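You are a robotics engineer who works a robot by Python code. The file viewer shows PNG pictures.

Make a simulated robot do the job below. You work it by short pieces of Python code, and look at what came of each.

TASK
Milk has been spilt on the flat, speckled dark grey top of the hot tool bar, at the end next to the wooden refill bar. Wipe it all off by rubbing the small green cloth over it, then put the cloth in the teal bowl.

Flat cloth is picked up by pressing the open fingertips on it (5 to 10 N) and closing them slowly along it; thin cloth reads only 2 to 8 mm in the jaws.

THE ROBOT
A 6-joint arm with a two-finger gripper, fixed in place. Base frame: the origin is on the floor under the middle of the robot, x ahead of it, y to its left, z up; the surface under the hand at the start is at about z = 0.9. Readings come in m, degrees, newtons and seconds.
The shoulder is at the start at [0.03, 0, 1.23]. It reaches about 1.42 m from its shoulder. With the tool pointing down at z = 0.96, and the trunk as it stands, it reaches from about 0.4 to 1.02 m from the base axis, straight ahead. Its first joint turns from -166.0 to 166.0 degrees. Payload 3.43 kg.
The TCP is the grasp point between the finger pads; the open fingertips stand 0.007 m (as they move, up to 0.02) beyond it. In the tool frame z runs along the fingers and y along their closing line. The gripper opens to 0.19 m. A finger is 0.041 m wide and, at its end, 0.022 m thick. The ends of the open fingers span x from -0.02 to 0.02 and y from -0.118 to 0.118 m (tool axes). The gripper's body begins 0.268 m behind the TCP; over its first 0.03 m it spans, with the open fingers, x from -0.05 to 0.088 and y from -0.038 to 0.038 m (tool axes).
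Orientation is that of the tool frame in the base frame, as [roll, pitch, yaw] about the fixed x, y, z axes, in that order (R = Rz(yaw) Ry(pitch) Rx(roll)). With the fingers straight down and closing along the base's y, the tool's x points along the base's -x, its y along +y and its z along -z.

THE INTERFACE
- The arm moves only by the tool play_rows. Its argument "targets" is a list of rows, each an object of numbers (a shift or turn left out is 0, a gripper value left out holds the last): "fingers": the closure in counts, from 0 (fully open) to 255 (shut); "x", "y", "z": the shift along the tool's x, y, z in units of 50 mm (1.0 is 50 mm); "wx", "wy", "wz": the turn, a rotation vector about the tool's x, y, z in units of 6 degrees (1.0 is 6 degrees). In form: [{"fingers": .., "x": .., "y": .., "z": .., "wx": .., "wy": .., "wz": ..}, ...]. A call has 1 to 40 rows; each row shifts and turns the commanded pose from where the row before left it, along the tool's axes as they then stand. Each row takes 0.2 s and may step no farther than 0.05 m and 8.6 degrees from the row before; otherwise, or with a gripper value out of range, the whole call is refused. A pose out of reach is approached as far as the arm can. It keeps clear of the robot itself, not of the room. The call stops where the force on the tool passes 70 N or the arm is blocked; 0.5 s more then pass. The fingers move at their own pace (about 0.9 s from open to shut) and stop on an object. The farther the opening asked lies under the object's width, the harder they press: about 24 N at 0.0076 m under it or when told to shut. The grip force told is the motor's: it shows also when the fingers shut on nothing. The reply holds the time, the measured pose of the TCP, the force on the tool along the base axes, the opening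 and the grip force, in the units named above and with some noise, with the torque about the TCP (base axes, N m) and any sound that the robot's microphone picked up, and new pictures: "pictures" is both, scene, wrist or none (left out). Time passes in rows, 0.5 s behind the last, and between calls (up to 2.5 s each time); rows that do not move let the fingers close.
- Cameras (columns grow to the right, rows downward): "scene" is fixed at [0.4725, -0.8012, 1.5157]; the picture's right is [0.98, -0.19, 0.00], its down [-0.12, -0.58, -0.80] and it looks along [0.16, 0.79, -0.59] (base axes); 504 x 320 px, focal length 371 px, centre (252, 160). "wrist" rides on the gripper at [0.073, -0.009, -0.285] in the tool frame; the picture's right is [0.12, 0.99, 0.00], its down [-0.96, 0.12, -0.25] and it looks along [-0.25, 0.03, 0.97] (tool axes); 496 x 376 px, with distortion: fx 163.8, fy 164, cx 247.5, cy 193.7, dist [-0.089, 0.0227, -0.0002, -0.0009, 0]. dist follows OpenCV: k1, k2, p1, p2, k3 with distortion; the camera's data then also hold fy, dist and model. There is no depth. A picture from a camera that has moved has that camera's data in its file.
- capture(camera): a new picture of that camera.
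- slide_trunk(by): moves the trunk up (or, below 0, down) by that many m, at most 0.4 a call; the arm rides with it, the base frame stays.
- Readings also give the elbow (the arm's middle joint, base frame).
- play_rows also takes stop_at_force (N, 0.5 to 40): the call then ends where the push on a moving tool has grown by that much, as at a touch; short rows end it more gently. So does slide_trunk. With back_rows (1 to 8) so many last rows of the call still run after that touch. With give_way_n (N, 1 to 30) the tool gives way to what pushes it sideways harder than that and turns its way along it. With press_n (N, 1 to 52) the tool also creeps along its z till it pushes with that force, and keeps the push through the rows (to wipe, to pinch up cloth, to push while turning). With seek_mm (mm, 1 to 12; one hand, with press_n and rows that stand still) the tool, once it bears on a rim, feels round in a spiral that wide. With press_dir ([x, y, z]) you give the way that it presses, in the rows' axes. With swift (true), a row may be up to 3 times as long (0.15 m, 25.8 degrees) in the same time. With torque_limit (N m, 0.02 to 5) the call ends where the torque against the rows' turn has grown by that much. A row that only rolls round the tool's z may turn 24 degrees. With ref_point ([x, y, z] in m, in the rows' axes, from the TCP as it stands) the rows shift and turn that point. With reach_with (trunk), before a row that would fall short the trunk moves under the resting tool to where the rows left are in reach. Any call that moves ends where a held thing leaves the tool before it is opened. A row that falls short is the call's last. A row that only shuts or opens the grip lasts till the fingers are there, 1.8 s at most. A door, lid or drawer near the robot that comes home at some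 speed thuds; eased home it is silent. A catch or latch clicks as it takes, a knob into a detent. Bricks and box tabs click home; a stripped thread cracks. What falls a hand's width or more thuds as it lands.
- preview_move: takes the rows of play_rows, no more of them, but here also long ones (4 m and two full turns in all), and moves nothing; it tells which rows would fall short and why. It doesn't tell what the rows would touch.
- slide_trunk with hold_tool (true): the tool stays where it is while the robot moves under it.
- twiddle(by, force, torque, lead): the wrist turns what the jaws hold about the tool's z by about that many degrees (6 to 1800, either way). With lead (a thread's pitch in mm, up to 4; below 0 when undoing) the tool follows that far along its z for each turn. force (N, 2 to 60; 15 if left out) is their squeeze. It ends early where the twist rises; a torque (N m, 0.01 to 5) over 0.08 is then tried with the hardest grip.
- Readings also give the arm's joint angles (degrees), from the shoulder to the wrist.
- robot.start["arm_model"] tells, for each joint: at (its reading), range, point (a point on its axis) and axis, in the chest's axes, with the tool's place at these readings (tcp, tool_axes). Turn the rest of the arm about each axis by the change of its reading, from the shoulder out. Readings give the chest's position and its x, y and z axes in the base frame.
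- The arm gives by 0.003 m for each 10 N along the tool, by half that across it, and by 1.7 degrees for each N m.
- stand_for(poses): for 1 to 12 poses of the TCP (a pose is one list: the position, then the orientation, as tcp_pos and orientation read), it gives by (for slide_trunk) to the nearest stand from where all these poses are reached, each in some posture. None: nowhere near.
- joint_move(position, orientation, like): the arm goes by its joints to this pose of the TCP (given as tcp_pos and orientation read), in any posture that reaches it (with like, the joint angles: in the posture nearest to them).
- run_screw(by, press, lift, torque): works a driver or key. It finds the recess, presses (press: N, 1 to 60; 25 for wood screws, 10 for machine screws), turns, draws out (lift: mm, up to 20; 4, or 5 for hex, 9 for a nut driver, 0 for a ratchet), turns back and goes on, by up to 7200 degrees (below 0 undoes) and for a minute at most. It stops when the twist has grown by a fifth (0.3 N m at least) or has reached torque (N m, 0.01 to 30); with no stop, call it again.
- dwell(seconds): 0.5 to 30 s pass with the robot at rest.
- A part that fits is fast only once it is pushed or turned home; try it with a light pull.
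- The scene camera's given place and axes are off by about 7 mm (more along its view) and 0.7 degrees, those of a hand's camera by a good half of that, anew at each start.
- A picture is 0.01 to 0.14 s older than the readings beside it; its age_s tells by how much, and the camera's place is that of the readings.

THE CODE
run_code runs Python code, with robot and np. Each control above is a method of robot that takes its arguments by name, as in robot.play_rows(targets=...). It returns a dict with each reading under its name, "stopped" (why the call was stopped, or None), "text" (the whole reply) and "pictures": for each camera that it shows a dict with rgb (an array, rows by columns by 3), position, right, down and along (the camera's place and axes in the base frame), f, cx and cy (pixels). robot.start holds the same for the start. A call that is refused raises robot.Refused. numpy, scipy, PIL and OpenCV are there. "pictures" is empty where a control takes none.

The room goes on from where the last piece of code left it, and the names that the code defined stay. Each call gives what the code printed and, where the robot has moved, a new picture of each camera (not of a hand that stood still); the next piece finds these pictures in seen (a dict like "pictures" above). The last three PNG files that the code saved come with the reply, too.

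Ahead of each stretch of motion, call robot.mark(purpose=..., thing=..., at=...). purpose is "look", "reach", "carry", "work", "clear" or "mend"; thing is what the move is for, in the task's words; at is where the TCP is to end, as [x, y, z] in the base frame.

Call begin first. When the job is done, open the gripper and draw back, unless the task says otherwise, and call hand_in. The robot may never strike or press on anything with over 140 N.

Request:
begin()

```text
The code runs in /workdir/runs/start0.
clock: 0.0
tcp_pos: [0.752, 0.1267, 1.1978]
orientation: [-179.9, 0.0, -179.9]
force: [0.3, -0.3, 0.5]
moment: [-0.01, 0.01, -0.02]
gripper_width: 0.1902
grasp_force: 0.1
joint angles: [-10.1, 28.3, 0.0, 80.3, 0.0, 71.3, 10.0]
elbow: [0.3357, 0.0554, 1.7071]
trunk travel left (down, up): [-0.207, 0.233]
chest position: [0.0004, -0.0007, 1.2285]
chest axes: [[1.0, 0.0, -0.0009], [0.0, 1.0, 0.0], [0.0009, 0.0, 1.0]]
at 0 s; pictures: scene, wrist
```

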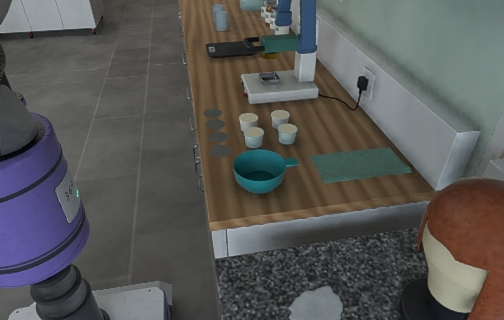

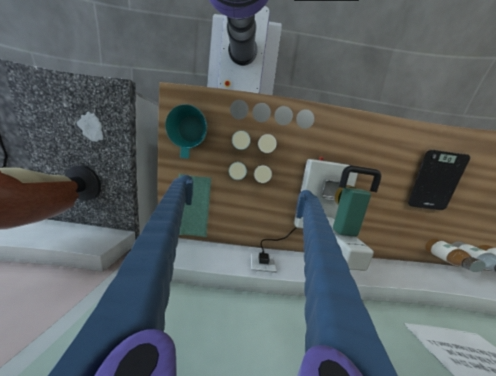

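```python
from PIL import Image
import cv2
s=robot.start
print(s.keys())
print(s['arm_model'])
for k,p in s['pictures'].items():
    print(k,{a:b for a,b in p.items() if a!='rgb'})
    Image.fromarray(p['rgb']).resize((p['rgb'].shape[1]*3,p['rgb'].shape[0]*3),Image.BICUBIC).save(k+'0.png')
```

```text
dict_keys(['stopped', 'text', 'clock', 'tcp_pos', 'orientation', 'force', 'moment', 'gripper_width', 'grasp_force', 'joint angles', 'elbow', 'trunk travel left (down, up)', 'chest position', 'chest axes', 'pictures', 'arm_model'])
{'at': [-10.05, 28.34, 0.0, 80.34, 0.0, 71.32, 10.04], 'range': [[-164.0, 164.0], [-84.0, 118.0], [0.0, 0.0], [2.0, 147.0], [-164.0, 164.0], [-115.0, 115.0], [-172.0, 172.0]], 'point': [[0.0291, 0.0, -0.1765], [0.0289, 0.0, 0.0015], [0.1087, 0.0141, 0.1521], [0.3339, 0.0541, 0.4821], [0.4765, 0.0793, 0.4808], [0.7493, 0.1277, 0.3874], [0.7494, 0.1277, 0.3174]], 'axis': [[0.0009, 0.0, -1.0], [-0.1745, 0.9847, -0.0001], [0.0, 0.0, 0.0], [-0.1745, 0.9847, -0.0001], [0.933, 0.1653, -0.3195], [-0.1745, 0.9847, -0.0001], [0.0008, 0.0, -1.0]], 'slides': [False, False, False, False, False, False, False], 'tcp': [0.7497, 0.1277, -0.0276], 'tool_axes': [[-1.0, -0.0002, -0.0008], [-0.0002, 1.0, 0.0], [0.0008, 0.0, -1.0]]}
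scene {'position': array([ 0.4725, -0.8012,  1.5157]), 'right': array([ 0.9809, -0.1945,  0.    ]), 'down': array([-0.1156, -0.5828, -0.8044]), 'along': array([ 0.1564,  0.789 , -0.5942]), 'f': 371.2, 'cx': 252.0, 'cy': 160.0, 'age_s': 0.055}
wrist {'position': array([0.6802, 0.1184, 1.4836]), 'right': array([-0.119 ,  0.9929, -0.0025]), 'down': array([0.9625, 0.116 , 0.2451]), 'along': array([ 0.2436,  0.0268, -0.9695]), 'f': 163.8, 'cx': 247.5, 'cy': 193.7, 'fy': 164.0, 'dist': array([-0.089 ,  0.0227, -0.0002, -0.0009,  0.    ]), 'model': 'radial', 'age_s': 0.048}
at 0 s; pictures: scene0.png, wrist0.png
```

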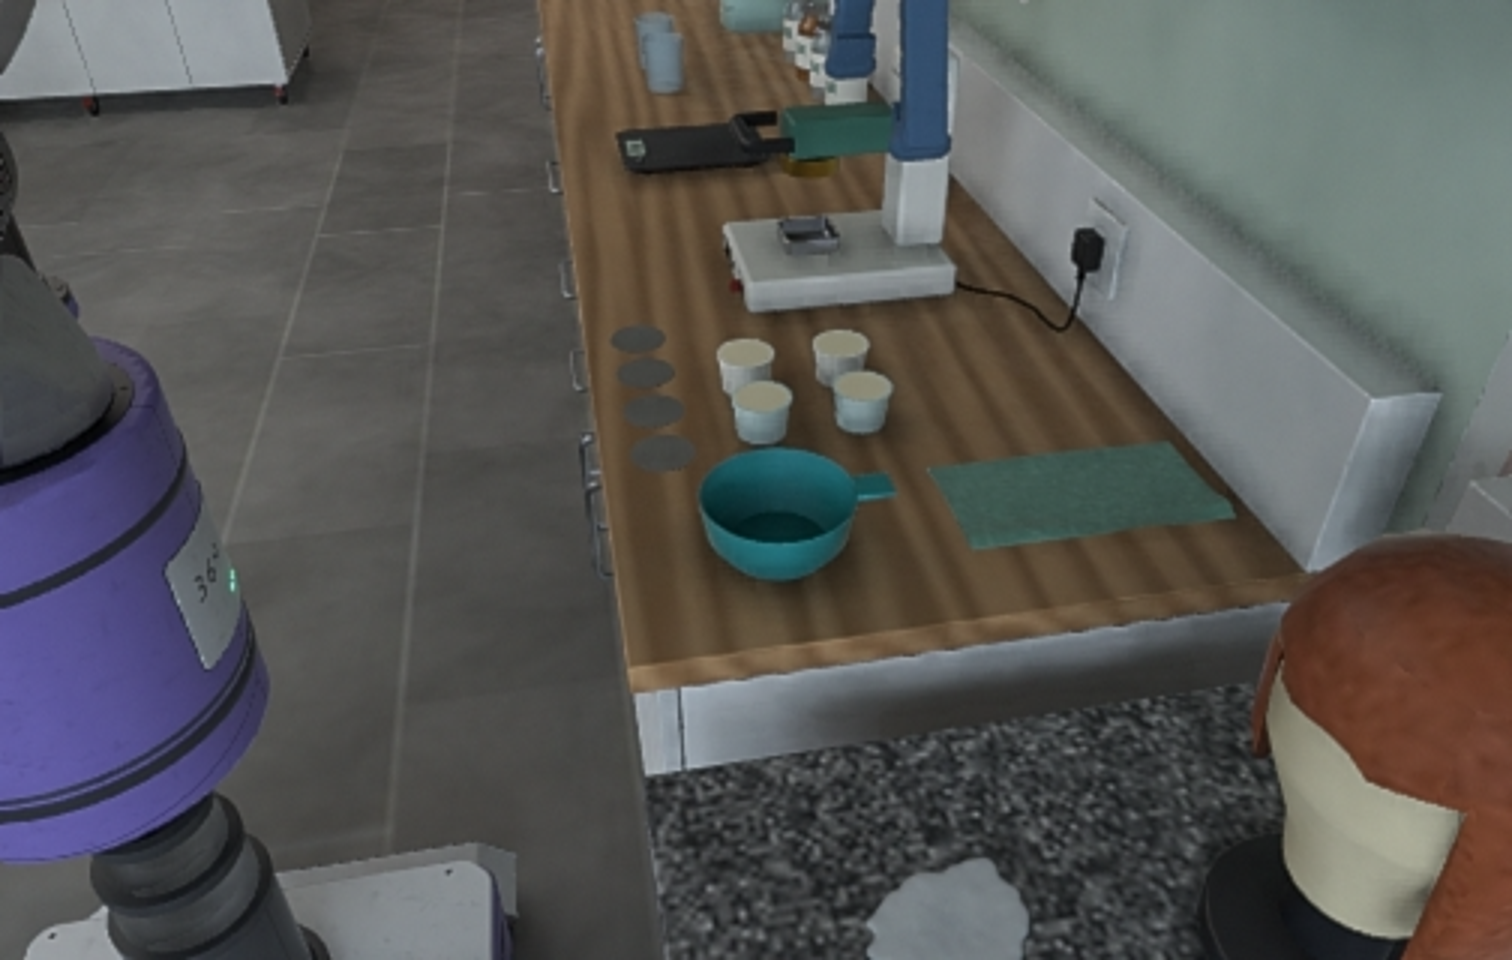

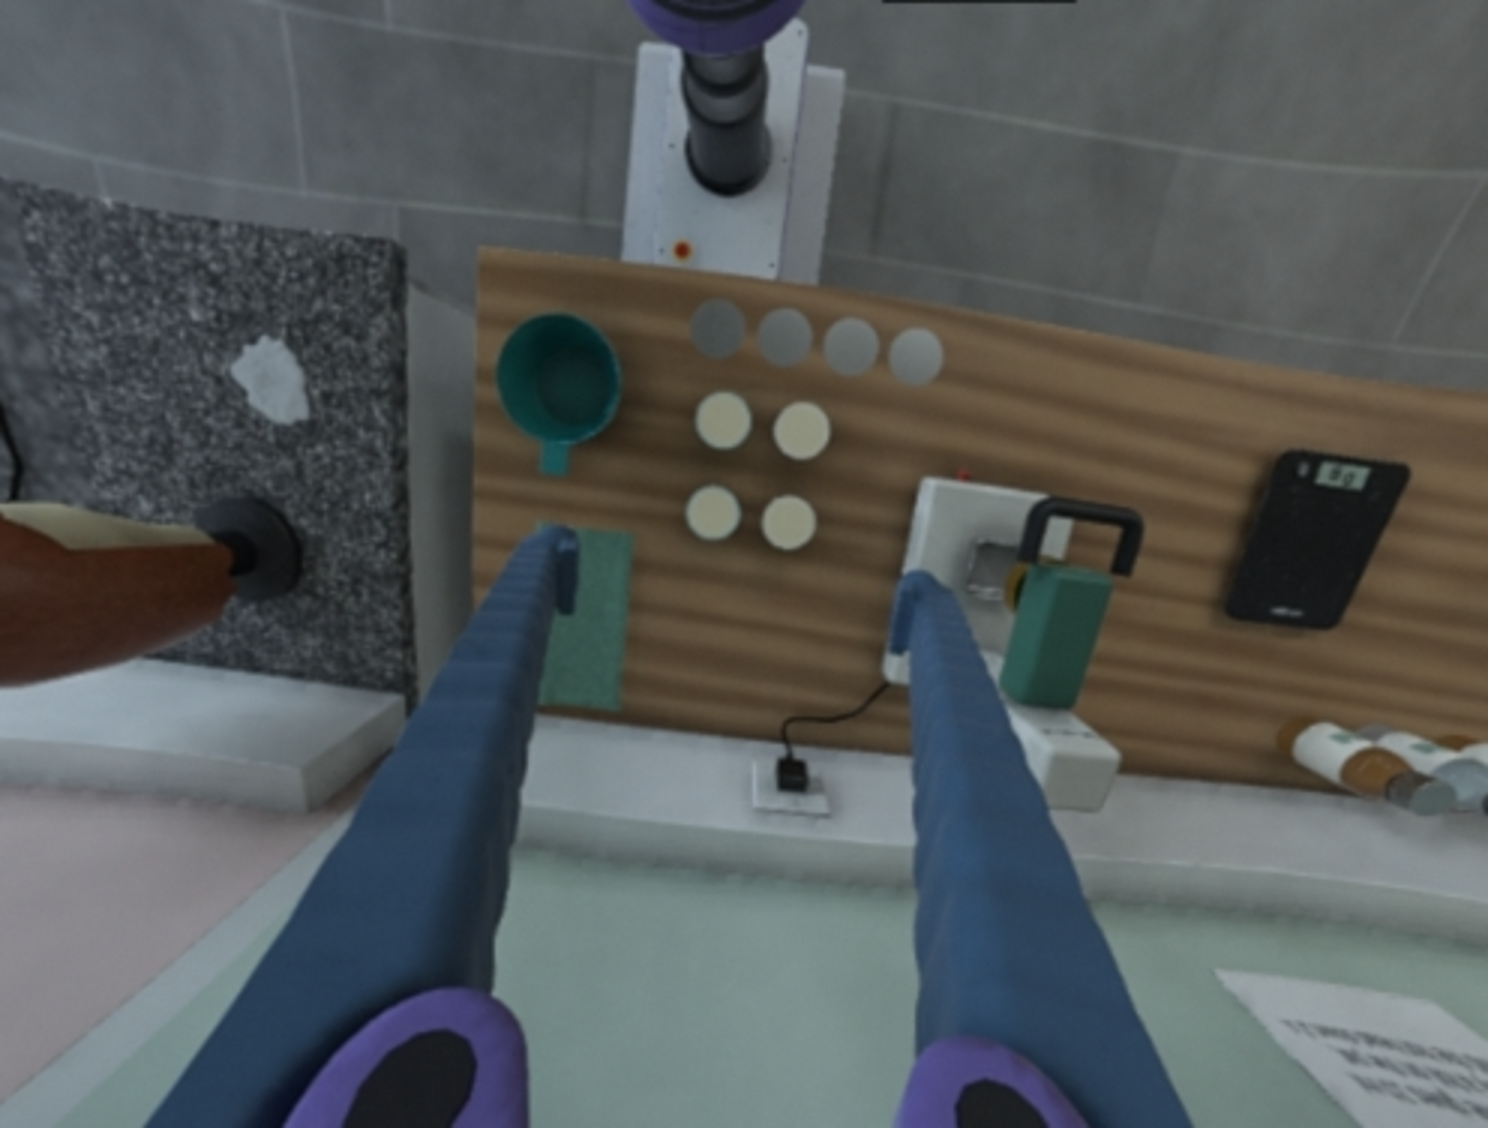

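```python
from scipy.spatial.transform import Rotation as Rot
np.set_printoptions(precision=4,suppress=True)
def ray(p,u,v):
    if 'dist' in p:
        K=np.array([[p['f'],0,p['cx']],[0,p['fy'],p['cy']],[0,0,1.]])
        x,y=cv2.undistortPointsIter(np.array([[[u,v]]],float),K,p['dist'],None,None,(cv2.TERM_CRITERIA_COUNT|cv2.TERM_CRITERIA_EPS,100,1e-9))[0,0]
    else:
        x,y=(u-p['cx'])/p['f'],(v-p['cy'])/p['f']
    d=x*p['right']+y*p['down']+p['along']
    return p['position'],d/np.linalg.norm(d)
def onz(p,u,v,z):
    o,d=ray(p,u,v);return o+d*(z-o[2])/d[2]
def tri(*rs):
    A=np.zeros((3,3));b=np.zeros(3)
    for o,d in rs:
        M=np.eye(3)-np.outer(d,d);A+=M;b+=M@o
    X=np.linalg.solve(A,b)
    return X,[float(np.linalg.norm(np.cross(X-o,d))) for o,d in rs]
def proj(p,X):
    X=np.atleast_2d(X)-p['position']
    c=np.stack([X@p['right'],X@p['down'],X@p['along']],1)
    K=np.array([[p['f'],0,p['cx']],[0,p.get('fy',p['f']),p['cy']],[0,0,1.]])
    return cv2.projectPoints(c,np.zeros(3),np.zeros(3),K,p.get('dist',np.zeros(5)))[0][:,0]
S0=s['pictures']['scene'];W0=s['pictures']['wrist']
def q(u,v):return ((u+.5)/3-.5,(v+.5)/3-.5)
pairs={'woodcorner':((632,668),(480,248)),'cloth nl':((930,469),(633,534)),'cloth fl':((1168,442),(620,710)),'handle':((892,485),(554,474)),'bowlrim':((778,496),(559,378)),'milktop':((988,860),(307,418)),'disc':((663,453),(718,328)),'disc4':((638,338),(916,356)),'cup':((762,397),(723,420)),'greycorner':((647,776),(403,240)),'stand':((1205,915),(240,497))}
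for k,(a,b) in pairs.items():
    print(k,tri(ray(S0,*q(*a)),ray(W0,*q(*b))))
for a in [(930,469),(1168,442),(1236,517),(974,549)]:print(onz(S0,*q(*a),.9))
for a in [(633,534),(620,710),(538,524),(538,704)]:print(onz(W0,*q(*a),.9))
def crop(p,box,k,name):
    im=Image.fromarray(p['rgb']).crop(box);im.resize((im.width*k,im.height*k),Image.BICUBIC).save(name)
crop(W0,(0,50,170,250),7,'a.png');crop(S0,(200,200,504,320),5,'b.png')
```

```text
woodcorner (array([ 0.4906, -0.1982,  0.901 ]), [0.0048094726152027485, 0.0048094726152027945])
cloth nl (array([ 0.7887, -0.0048,  0.9059]), [0.006243556753771684, 0.006243556753771475])
cloth fl (array([ 1.0263, -0.0087,  0.9046]), [0.00777897843982097, 0.007778978439820741])
handle (array([ 0.7248, -0.0839,  0.9547]), [0.005812591483923784, 0.005812591483924106])
bowlrim (array([ 0.6268, -0.0817,  0.957 ]), [0.005914066148692244, 0.005914066148692441])
milktop (array([ 0.693 , -0.4118,  0.9023]), [0.0058028209687785845, 0.005802820968778775])
disc (array([0.5492, 0.0717, 0.9066]), [0.004895927554647441, 0.0048959275546475315])
disc4 (array([0.5503, 0.2915, 0.9112]), [0.004483478513429781, 0.004483478513429813])
cup (array([0.6487, 0.0898, 0.9455]), [0.005246809108382097, 0.005246809108382131])
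greycorner (array([ 0.4882, -0.2931,  0.8915]), [0.0069428110604379005, 0.0069428110604379065])
stand (array([ 0.7941, -0.4871,  0.926 ]), [0.006351940172006411, 0.006351940172006506])
[0.7985 0.0033 0.9   ]
[1.0408 0.0012 0.9   ]
[ 1.0429 -0.1197  0.9   ]
[ 0.7984 -0.1164  0.9   ]
[ 0.7836 -0.0044  0.9   ]
[ 1.0202 -0.0074  0.9   ]
[ 0.7847 -0.1207  0.9   ]
[ 1.0264 -0.1181  0.9   ]
at 0 s; pictures: a.png, b.png
```

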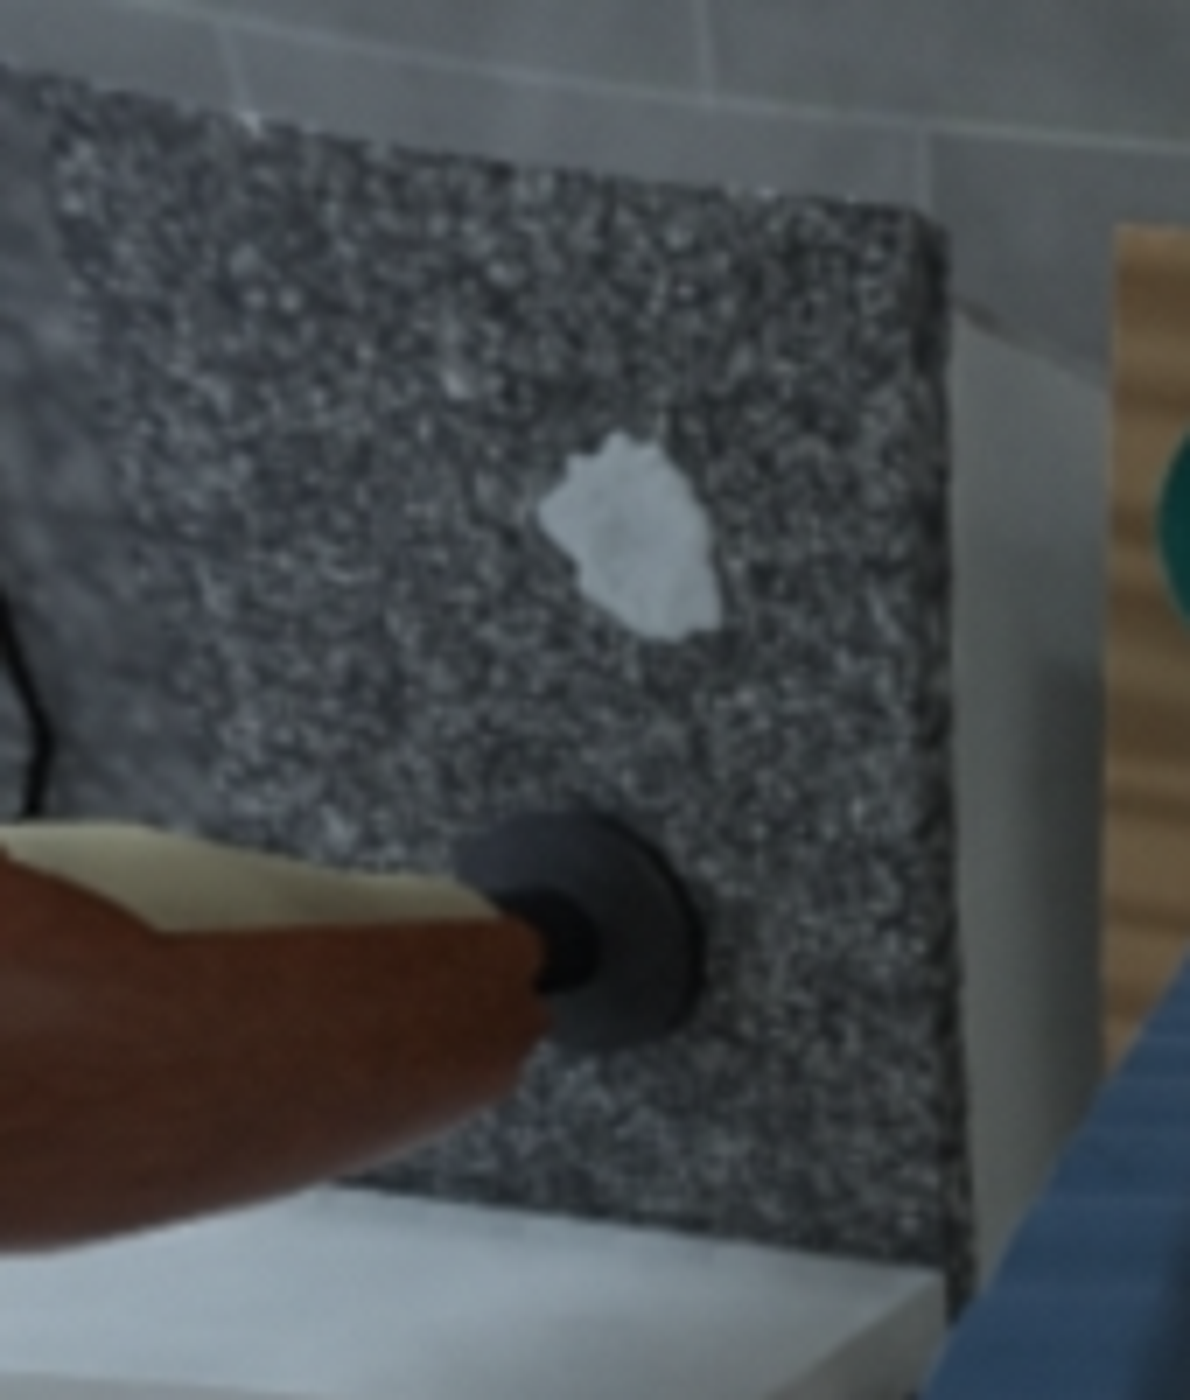

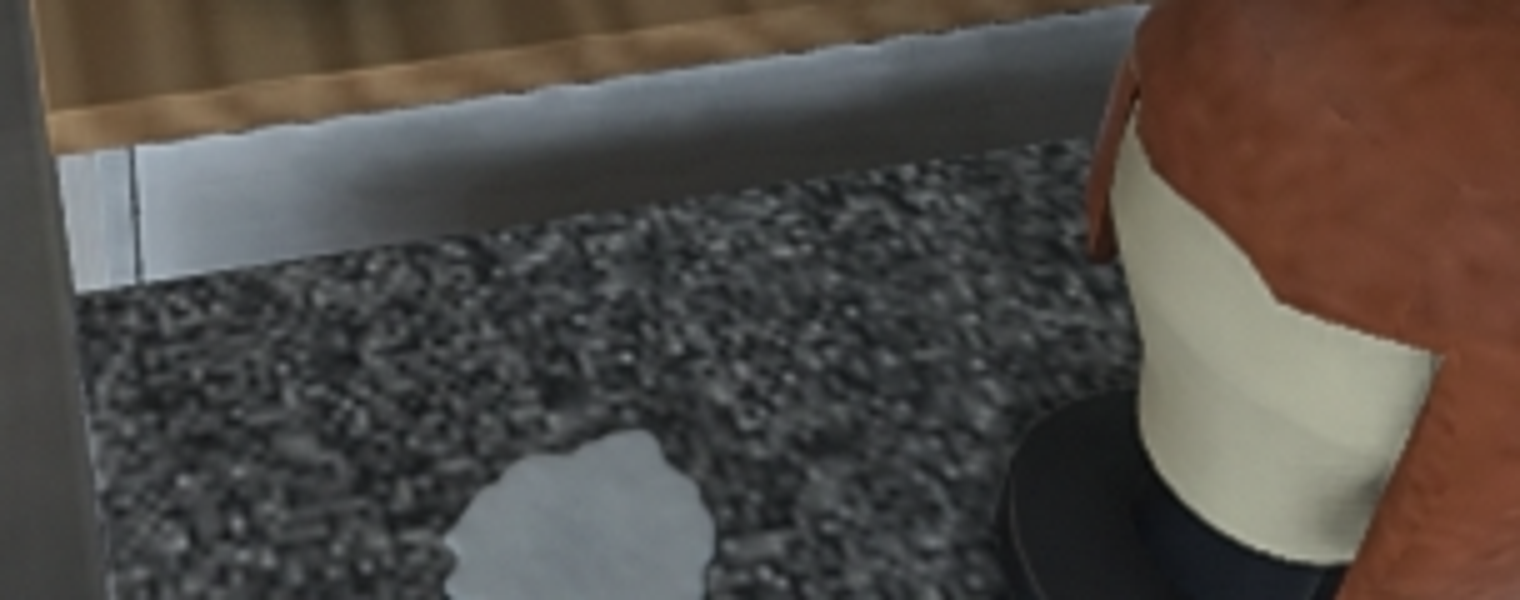

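```python
def ortho(p,x0,x1,y0,y1,z,name=None,res=0.001,grid=0.05):
    xs=np.arange(x0,x1,res);ys=np.arange(y0,y1,res)
    X,Y=np.meshgrid(xs,ys,indexing='ij')
    uv=proj(p,np.stack([X.ravel(),Y.ravel(),np.full(X.size,z)],1)).reshape(X.shape+(2,)).astype(np.float32)
    im=cv2.remap(p['rgb'],uv[...,0],uv[...,1],cv2.INTER_CUBIC)
    raw=im.copy()
    if name:
        for x in np.arange(np.ceil(x0/grid)*grid,x1,grid):
            r=int(round((x-x0)/res))
            cv2.putText(im,'%.2f'%x,(0,r),0,.4,(255,255,0),1)
            for y in np.arange(np.ceil(y0/grid)*grid,y1,grid):
                cv2.drawMarker(im,(int(round((y-y0)/res)),r),(255,80,0),0,6)
        for y in np.arange(np.ceil(y0/grid)*grid,y1,grid):
            cv2.putText(im,'%.2f'%y,(int((y-y0)/res)-15,12),0,.4,(255,255,0),1)
        Image.fromarray(im).save(name)
    return raw
ortho(W0,.4,1.15,-.85,.25,.9,'a.png');ortho(S0,.4,1.15,-.85,.25,.9,'b.png')
for u,v in [(1255,745),(1282,620),(1300,890),(1460,535)]:
    o,d=ray(S0,*q(u,v));print([o+d*(y-o[1])/d[1] for y in(-.55,-.5,-.45,-.42)])
for u,v in [(0,503),(55,503),(190,525),(0,686)]:
    o,d=ray(W0,*q(u,v));print([o+d*(y-o[1])/d[1] for y in(-.55,-.5,-.45,-.42)])
```

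```text
[array([ 0.7254, -0.55  ,  1.166 ]), array([ 0.7757, -0.5   ,  1.0964]), array([ 0.8261, -0.45  ,  1.0268]), array([ 0.8563, -0.42  ,  0.9851])]
[array([ 0.7156, -0.55  ,  1.2363]), array([ 0.764 , -0.5   ,  1.1807]), array([ 0.8124, -0.45  ,  1.1251]), array([ 0.8414, -0.42  ,  1.0917])]
[array([ 0.7824, -0.55  ,  1.0502]), array([ 0.844 , -0.5   ,  0.9576]), array([ 0.9057, -0.45  ,  0.8649]), array([ 0.9427, -0.42  ,  0.8093])]
[array([ 0.7757, -0.55  ,  1.2664]), array([ 0.8361, -0.5   ,  1.2167]), array([ 0.8964, -0.45  ,  1.1671]), array([ 0.9326, -0.42  ,  1.1373])]
[array([ 0.7927, -0.55  ,  1.0653]), array([ 0.7843, -0.5   ,  1.0966]), array([ 0.7759, -0.45  ,  1.1279]), array([ 0.7709, -0.42  ,  1.1466])]
[array([ 0.7943, -0.55  ,  1.0357]), array([ 0.7857, -0.5   ,  1.0692]), array([ 0.7772, -0.45  ,  1.1027]), array([ 0.7721, -0.42  ,  1.1228])]
[array([ 0.8292, -0.55  ,  0.9293]), array([ 0.818 , -0.5   ,  0.9707]), array([ 0.8069, -0.45  ,  1.0122]), array([ 0.8002, -0.42  ,  1.0371])]
[array([ 0.9611, -0.55  ,  1.0946]), array([ 0.9401, -0.5   ,  1.1237]), array([ 0.9191, -0.45  ,  1.1528]), array([ 0.9065, -0.42  ,  1.1703])]
at 0 s; pictures: a.png, b.png
```

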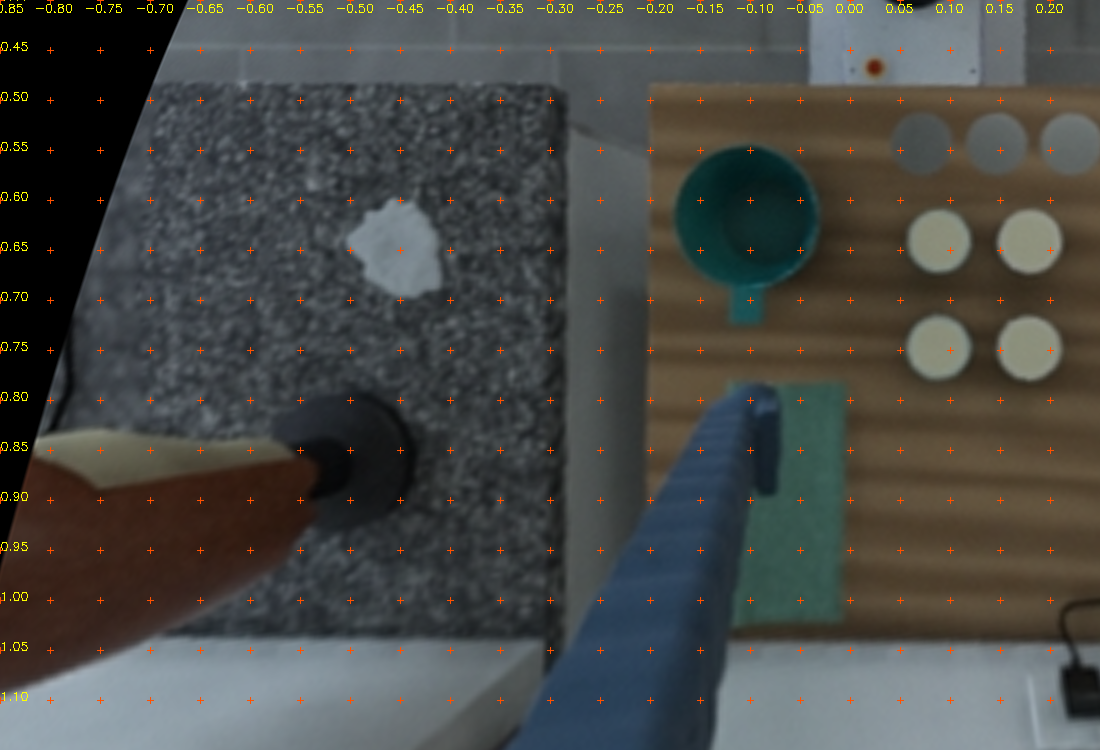

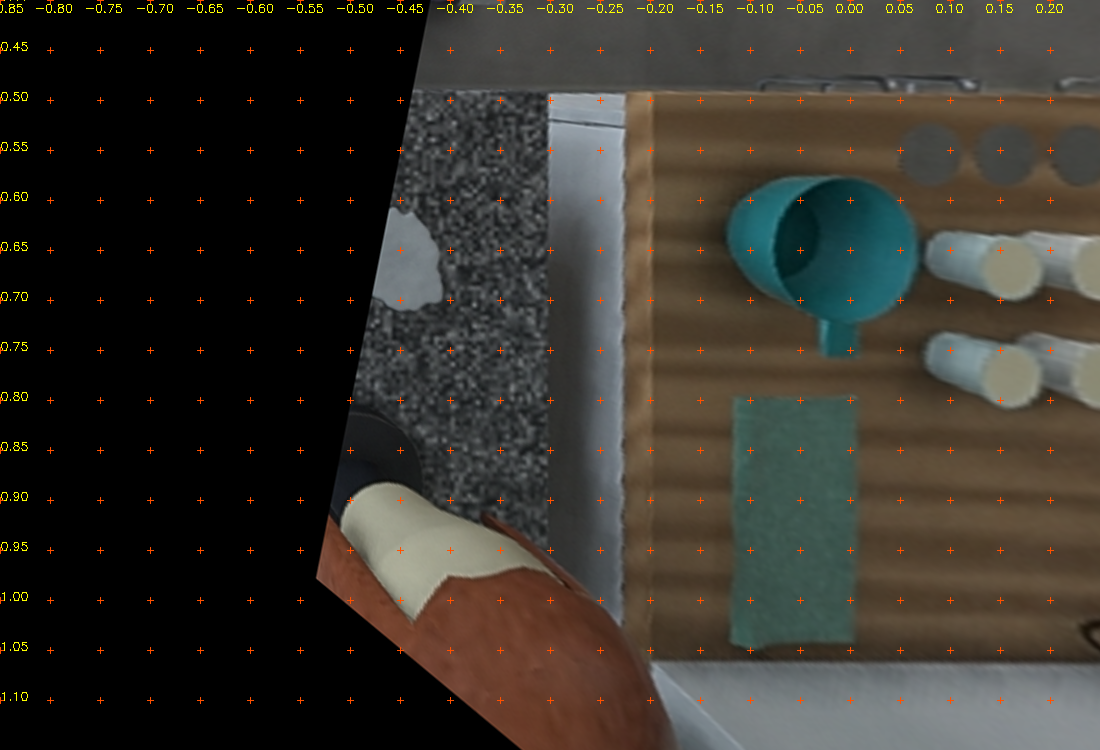

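```python
from scipy.interpolate import CubicSpline
last=s
def RR(o):return Rot.from_euler('xyz',o,degrees=True)
def down(yaw):return RR([180,0,yaw])
def pose():return np.array(last['tcp_pos']),RR(last['orientation'])
def rows_from(p,R,Ps,Rs,F=None):
    rows=[]
    for i,(p2,R2) in enumerate(zip(Ps,Rs)):
        d=R.inv().apply(p2-p)/.05;w=np.degrees((R.inv()*R2).as_rotvec())/6
        r=dict(x=d[0],y=d[1],z=d[2],wx=w[0],wy=w[1],wz=w[2]);r={k:float(v) for k,v in r.items()}
        if F is not None and F[i] is not None:r['fingers']=float(F[i])
        rows.append(r);p,R=p2,R2
    return rows
def path(way,R1=None,n=12,f=None):
    p,R=pose();R1=R if R1 is None else R1
    P=np.array([p]+[np.array(w,float) for w in way])
    L=np.r_[0,np.cumsum(np.linalg.norm(np.diff(P,axis=0),axis=1))];L/=L[-1]
    sp=CubicSpline(L,P,bc_type='natural')
    t=np.arange(1,n+1)/n;u=3*t**2-2*t**3
    rv=(R.inv()*R1).as_rotvec()
    F=None if f is None else [round(f[0]+(f[1]-f[0])*a) for a in u]
    return rows_from(p,R,sp(u),[R*Rot.from_rotvec(rv*a) for a in u],F)
def play(rows,**k):
    global last
    last=robot.play_rows(targets=rows,**k);print(last['text']);return last
rows=path([[.86,-.02,1.09],[.908,-.061,.96]],down(90),17,(0,122))
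print(robot.preview_move(targets=rows)['text'])
robot.mark(purpose='reach',thing='small green cloth',at=[.908,-.061,.96])
play(rows)
```

```text
every row is in reach
clock: 1.9
tcp_pos: [0.7957, 0.0602, 1.1652]
orientation: [-179.9, 2.5, 158.2]
force: [-1.0, -0.4, 1.6]
moment: [-0.03, -0.11, -0.02]
gripper_width: 0.1562
grasp_force: 0.1
joint angles: [-5.0, 31.5, 0.0, 79.5, -1.3, 66.9, 27.4]
elbow: [0.3665, 0.0276, 1.6937]
joints allow a turn about the tool's z of: [140.0, -200.0]
trunk travel left (down, up): [-0.207, 0.233]
chest position: [-0.0001, 0.0002, 1.2296]
chest axes: [[1.0, 0.0, 0.0003], [0.0, 1.0, -0.0002], [-0.0003, 0.0002, 1.0]]
stops so far: 1, the hardest at 128 N
stopped in row 7: the force on the tool passed its limit at 128 N (the readings are from after the stop); the commanded pose is now the measured one
at 2 s; hardest force stop 128 N; pictures: scene, wrist
```

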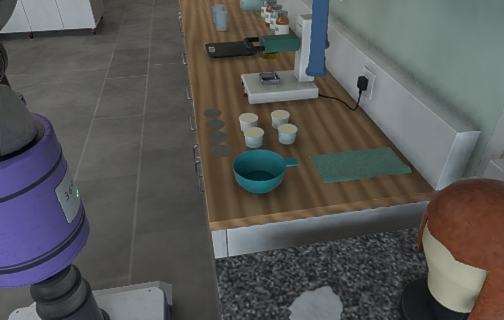

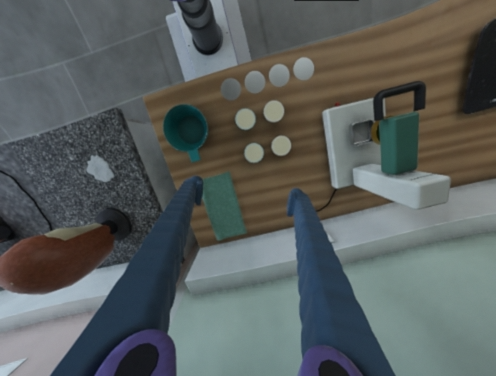

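```python
W1=seen['wrist'];S1=seen['scene']
crop(W1,(0,0,496,376),3,'a.png');crop(S1,(0,0,504,320),3,'b.png')
print({a:b for a,b in W1.items() if a!='rgb'})
am=s['arm_model']
def fk(qs,chest=np.array([0,0,1.2296])):
    pts=[np.array(p) for p in am['point']]+[np.array(am['tcp'])]
    ax=[np.array(a) for a in am['axis']];T=np.array(am['tool_axes']).T
    for i in range(7):
        if np.linalg.norm(ax[i])<.5:continue
        R=Rot.from_rotvec(ax[i]/np.linalg.norm(ax[i])*np.radians(qs[i]-am['at'][i]))
        for j in range(i+1,8):pts[j]=pts[i]+R.apply(pts[j]-pts[i])
        for j in range(i+1,7):ax[j]=R.apply(ax[j])
        T=R.as_matrix()@T
    return np.array(pts)+chest,T
print(fk(last['joint angles']))
p,R=np.array(s['tcp_pos']),RR(s['orientation'])
for r in rows[:9]:
    p=p+R.apply([r['x'],r['y'],r['z']])*.05;R=R*Rot.from_rotvec(np.radians([r['wx'],r['wy'],r['wz']])*6)
    print(p,R.as_euler('xyz',degrees=True),r['fingers'])
print({k:v for k,v in last.items() if k not in('text','pictures')})
```

```text
{'position': array([0.715 , 0.0828, 1.4457]), 'right': array([ 0.2588,  0.9659, -0.0076]), 'down': array([ 0.9253, -0.2457,  0.2891]), 'along': array([ 0.2774, -0.0819, -0.9573]), 'f': 163.8, 'cx': 247.5, 'cy': 193.7, 'fy': 164.0, 'dist': array([-0.089 ,  0.0227, -0.0002, -0.0009,  0.    ]), 'model': 'radial', 'age_s': 0.026}
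(array([[0.0291, 0.    , 1.0531],
       [0.0289, 0.    , 1.2311],
       [0.1178, 0.0077, 1.377 ],
       [0.3634, 0.0293, 1.6939],
       [0.5075, 0.0418, 1.6867],
       [0.7795, 0.0657, 1.5822],
       [0.7823, 0.0644, 1.5123],
       [0.7958, 0.0584, 1.1676]]), array([[-0.9269,  0.3732,  0.0392],
       [ 0.3728,  0.9278, -0.0176],
       [-0.0429, -0.0017, -0.9991]]))
[0.754  0.1238 1.1964] [-179.9008    0.0008  179.2014] 1.0
[0.7597 0.1156 1.1924] [-179.9031    0.0029  176.6523] 5.0
[0.7685 0.1028 1.1862] [-179.9069    0.006   172.6727] 10.0
[0.7799 0.0864 1.1779] [-179.9121    0.0097  167.4827] 17.0
[0.7934 0.0673 1.1675] [-179.9188    0.0134  161.3024] 25.0
[0.8081 0.0466 1.155 ] [-179.9266    0.0168  154.3519] 35.0
[0.8233 0.0258 1.1402] [-179.9356    0.0192  146.8512] 45.0
[0.8384 0.006  1.1228] [-179.9451    0.0206  139.0204] 56.0
[ 0.8525 -0.0114  1.1027] [-179.9549    0.0206  131.0796] 66.0
{'stopped': 'stopped in row 7: the force on the tool passed its limit at 128 N (the readings are from after the stop); the commanded pose is now the measured one', 'clock': 1.9, 'tcp_pos': [0.7957, 0.0602, 1.1652], 'orientation': [-179.9, 2.5, 158.2], 'force': [-1.0, -0.4, 1.6], 'moment': [-0.03, -0.11, -0.02], 'gripper_width': 0.1562, 'grasp_force': 0.1, 'joint angles': [-5.0, 31.5, 0.0, 79.5, -1.3, 66.9, 27.4], 'elbow': [0.3665, 0.0276, 1.6937], "joints allow a turn about the tool's z of": [140.0, -200.0], 'trunk travel left (down, up)': [-0.207, 0.233], 'chest position': [-0.0001, 0.0002, 1.2296], 'chest axes': [[1.0, 0.0, 0.0003], [0.0, 1.0, -0.0002], [-0.0003, 0.0002, 1.0]], 'stops so far': '1, the hardest at 128 N', 'stopped in row 7': 'the force on the tool passed its limit at 128 N (the readings are from after the stop); the commanded pose is now the measured one'}
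at 2 s; pictures: a.png, b.png
```

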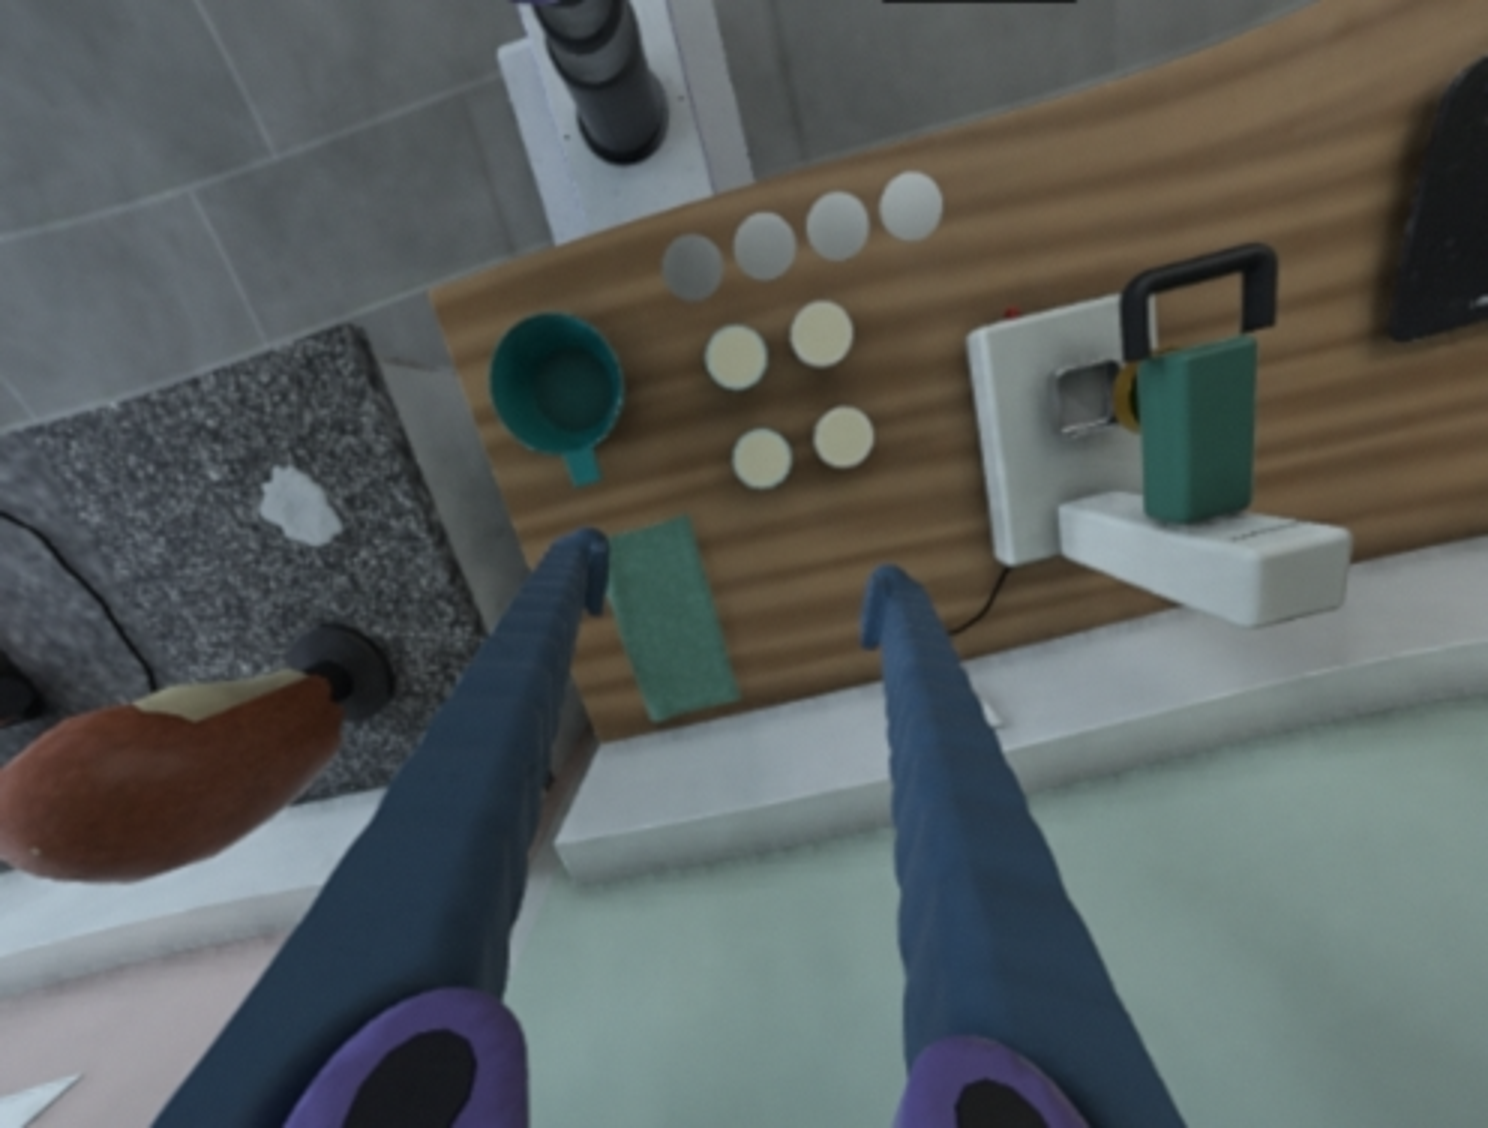

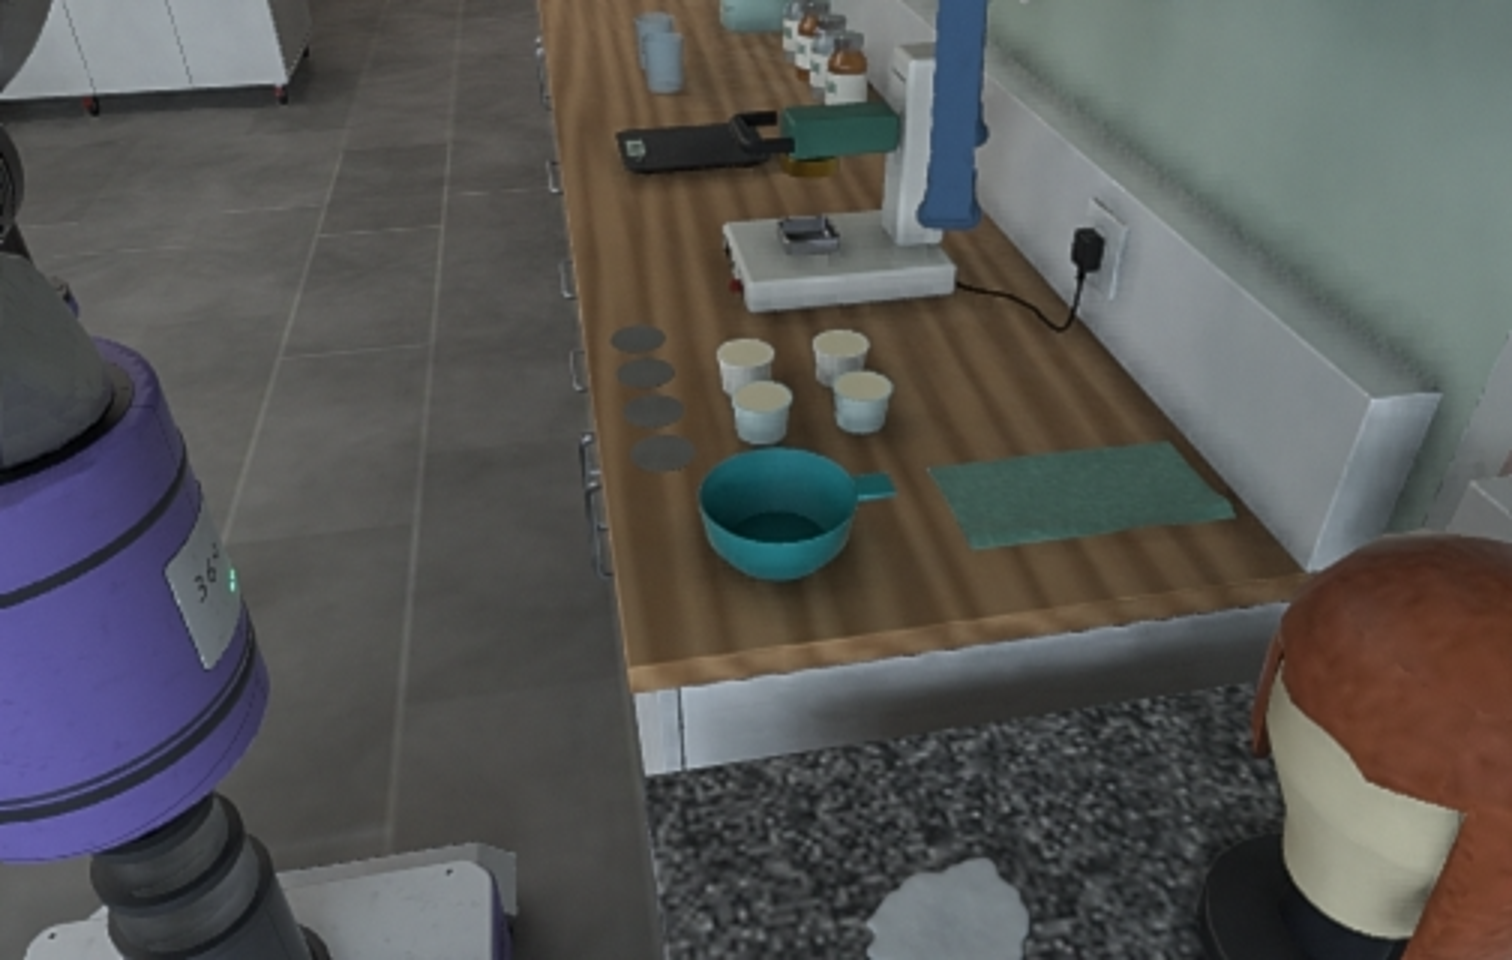

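```python
p,R=pose()
R1=Rot.from_euler('y',-53,degrees=True)*R
rows=path([[.84,.04,1.21]],R1,16)
pv=robot.preview_move(targets=rows)['text'];print(pv)
def trace(rows,off=(0,0,0)):
    p,R=pose();out=[]
    for r in rows:
        p=p+R.apply([r.get(k,0) for k in 'xyz'])*.05;R=R*Rot.from_rotvec(np.radians([r.get(k,0) for k in('wx','wy','wz')])*6)
        out.append(p+R.apply(off))
    return np.array(out)
print(trace(rows,(0,0,-.415))[::2])
if 'every row' in pv:
    robot.mark(purpose='mend',thing='back off from the unseen obstacle overhead and see it',at=[.84,.04,1.21])
    play(rows,pictures='wrist');W2=last['pictures']['wrist'];crop(W2,(0,0,496,376),3,'a.png')
```

```text
would fall short: row 12, 13 (row 12: the arm can't take that pose from this posture; short by 0.004 m and 3.0 degrees; another posture of the arm reaches the last pose; with reach_with the robot looks for a place from which the rows are in reach)
[[0.7754 0.0674 1.5801]
 [0.748  0.0657 1.581 ]
 [0.7015 0.0629 1.5772]
 [0.646  0.0594 1.5629]
 [0.5916 0.0556 1.5369]
 [0.5468 0.0521 1.5031]
 [0.5162 0.0493 1.4704]
 [0.5009 0.0476 1.4493]]
at 2 s; pictures: scene, wrist
```

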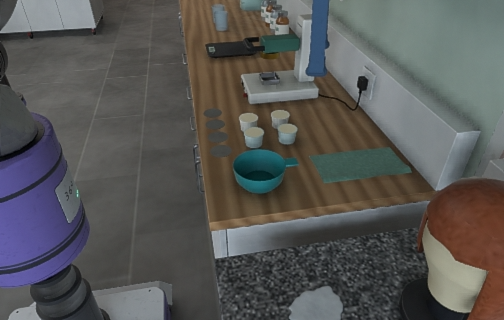

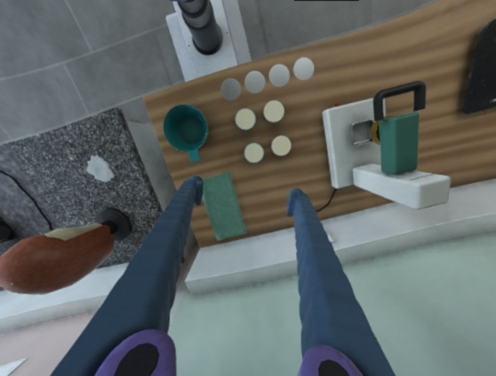

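```python
from scipy.optimize import least_squares
def ik(p,R,q0,chest=np.array([0,0,1.2296])):
    idx=[0,1,3,4,5,6]
    def f(x):
        qq=np.zeros(7);qq[idx]=x;P,T=fk(qq,chest)
        return np.r_[P[-1]-p,.3*(Rot.from_matrix(T)*R.inv()).as_rotvec()]
    r=least_squares(f,np.array(q0)[idx]);qq=np.zeros(7);qq[idx]=r.x;return qq,r.cost
for tgt,a in [([.84,0,1.19],50),([.86,0,1.15],50),([.88,0,1.15],45),([.86,0,1.12],42),([.88,0,1.10],48)]:
    R1=Rot.from_euler('y',-a,degrees=True)*down(160)
    rows=path([tgt],R1,16)
    cam=np.array(tgt)+R1.apply([.073,-.009,-.285])
    print(tgt,a,ik(np.array(tgt),R1,last['joint angles'])[0],cam,'sees at wall to',cam[2]+(1.09-cam[0])*np.tan(np.radians(a+64-90)),robot.preview_move(targets=rows)['text'])
```

```text
[0.84, 0, 1.19] 50 [ -0.0037  15.378    0.     126.8825   0.0093 -12.2146  19.9925] [0.5756 0.0165 1.3183] sees at wall to 1.5473110497673708 every row is in reach
[0.86, 0, 1.15] 50 [ -0.0033  20.2012   0.     126.4077   0.006  -16.563   19.9957] [0.5956 0.0165 1.2783] sees at wall to 1.4984064760612 every row is in reach
[0.88, 0, 1.15] 45 [ -0.0033  21.3227   0.     119.1121   0.0185  -5.3889  19.9833] [0.6278 0.0165 1.3008] sees at wall to 1.4599939501048502 every row is in reach
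[0.86, 0, 1.12] 42 [ -0.0032  22.1457   0.     120.4471   0.0217  -4.5468  19.9803] [0.616  0.0165 1.2838] sees at wall to 1.4197438874001893 every row is in reach
[0.88, 0, 1.1] 48 [ -0.0029  25.6047   0.     124.0886   0.0048 -17.6474  19.9967] [0.6202 0.0165 1.2374] sees at wall to 1.4272307955261394 every row is in reach
at 2 s; pictures: scene, wrist
```

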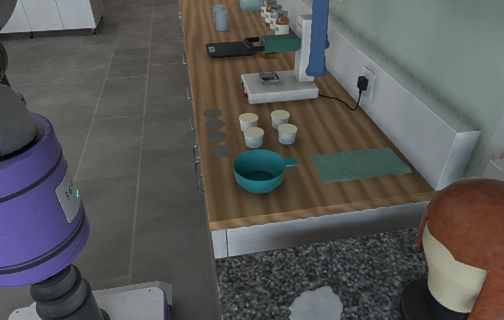

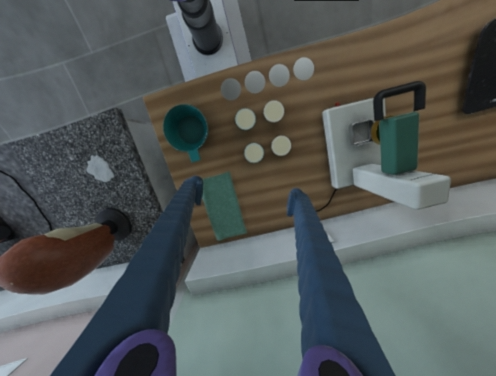

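```python
tgt=[.86,0,1.25];R1=Rot.from_euler('y',-45,degrees=True)*down(160)
rows=path([tgt],R1,16)
pv=robot.preview_move(targets=rows)['text'];print(pv,ik(np.array(tgt),R1,last['joint angles'])[0])
print(trace(rows,(0,0,-.415))[::2],trace(rows,(-.05,0,-.27))[::2])
if 'every row' in pv:
    robot.mark(purpose='mend',thing='back off from the unseen obstacle overhead and see it',at=tgt)
    play(rows,pictures='wrist');W2=last['pictures']['wrist'];crop(W2,(0,0,496,376),3,'a.png')
```

```text
every row is in reach [ -0.0039  13.1652   0.     115.4132  -0.0198   6.4675  20.0218]
[[0.7764 0.0669 1.5806]
 [0.7566 0.0618 1.5855]
 [0.723  0.0528 1.5905]
 [0.6822 0.0413 1.5905]
 [0.6414 0.0287 1.5832]
 [0.6065 0.0165 1.5699]
 [0.5815 0.0066 1.5551]
 [0.5683 0.0008 1.5449]] [[ 0.8298  0.0458  1.4384]
 [ 0.8185  0.0409  1.4468]
 [ 0.7991  0.0323  1.4589]
 [ 0.7749  0.0215  1.4699]
 [ 0.75    0.0096  1.4766]
 [ 0.7281 -0.0018  1.4783]
 [ 0.7121 -0.011   1.4766]
 [ 0.7035 -0.0164  1.4745]]
clock: 6.2
tcp_pos: [0.8633, -0.0031, 1.2502]
orientation: [161.4, 40.6, 153.0]
force: [0.4, -0.1, 0.1]
moment: [0.02, -0.03, 0.01]
gripper_width: 0.1559
grasp_force: 0.0
joint angles: [0.4, 13.3, 0.0, 114.0, 3.5, 8.7, 16.4]
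elbow: [0.2043, -0.0019, 1.7729]
joints allow a turn about the tool's z of: [160.0, -190.0]
trunk travel left (down, up): [-0.207, 0.233]
chest position: [0.0017, 0.0002, 1.2284]
chest axes: [[1.0, 0.0, -0.0005], [0.0, 1.0, 0.0001], [0.0005, -0.0001, 1.0]]
stops so far: 1, the hardest at 128 N
at 6 s; pictures: scene, wrist, a.png
```

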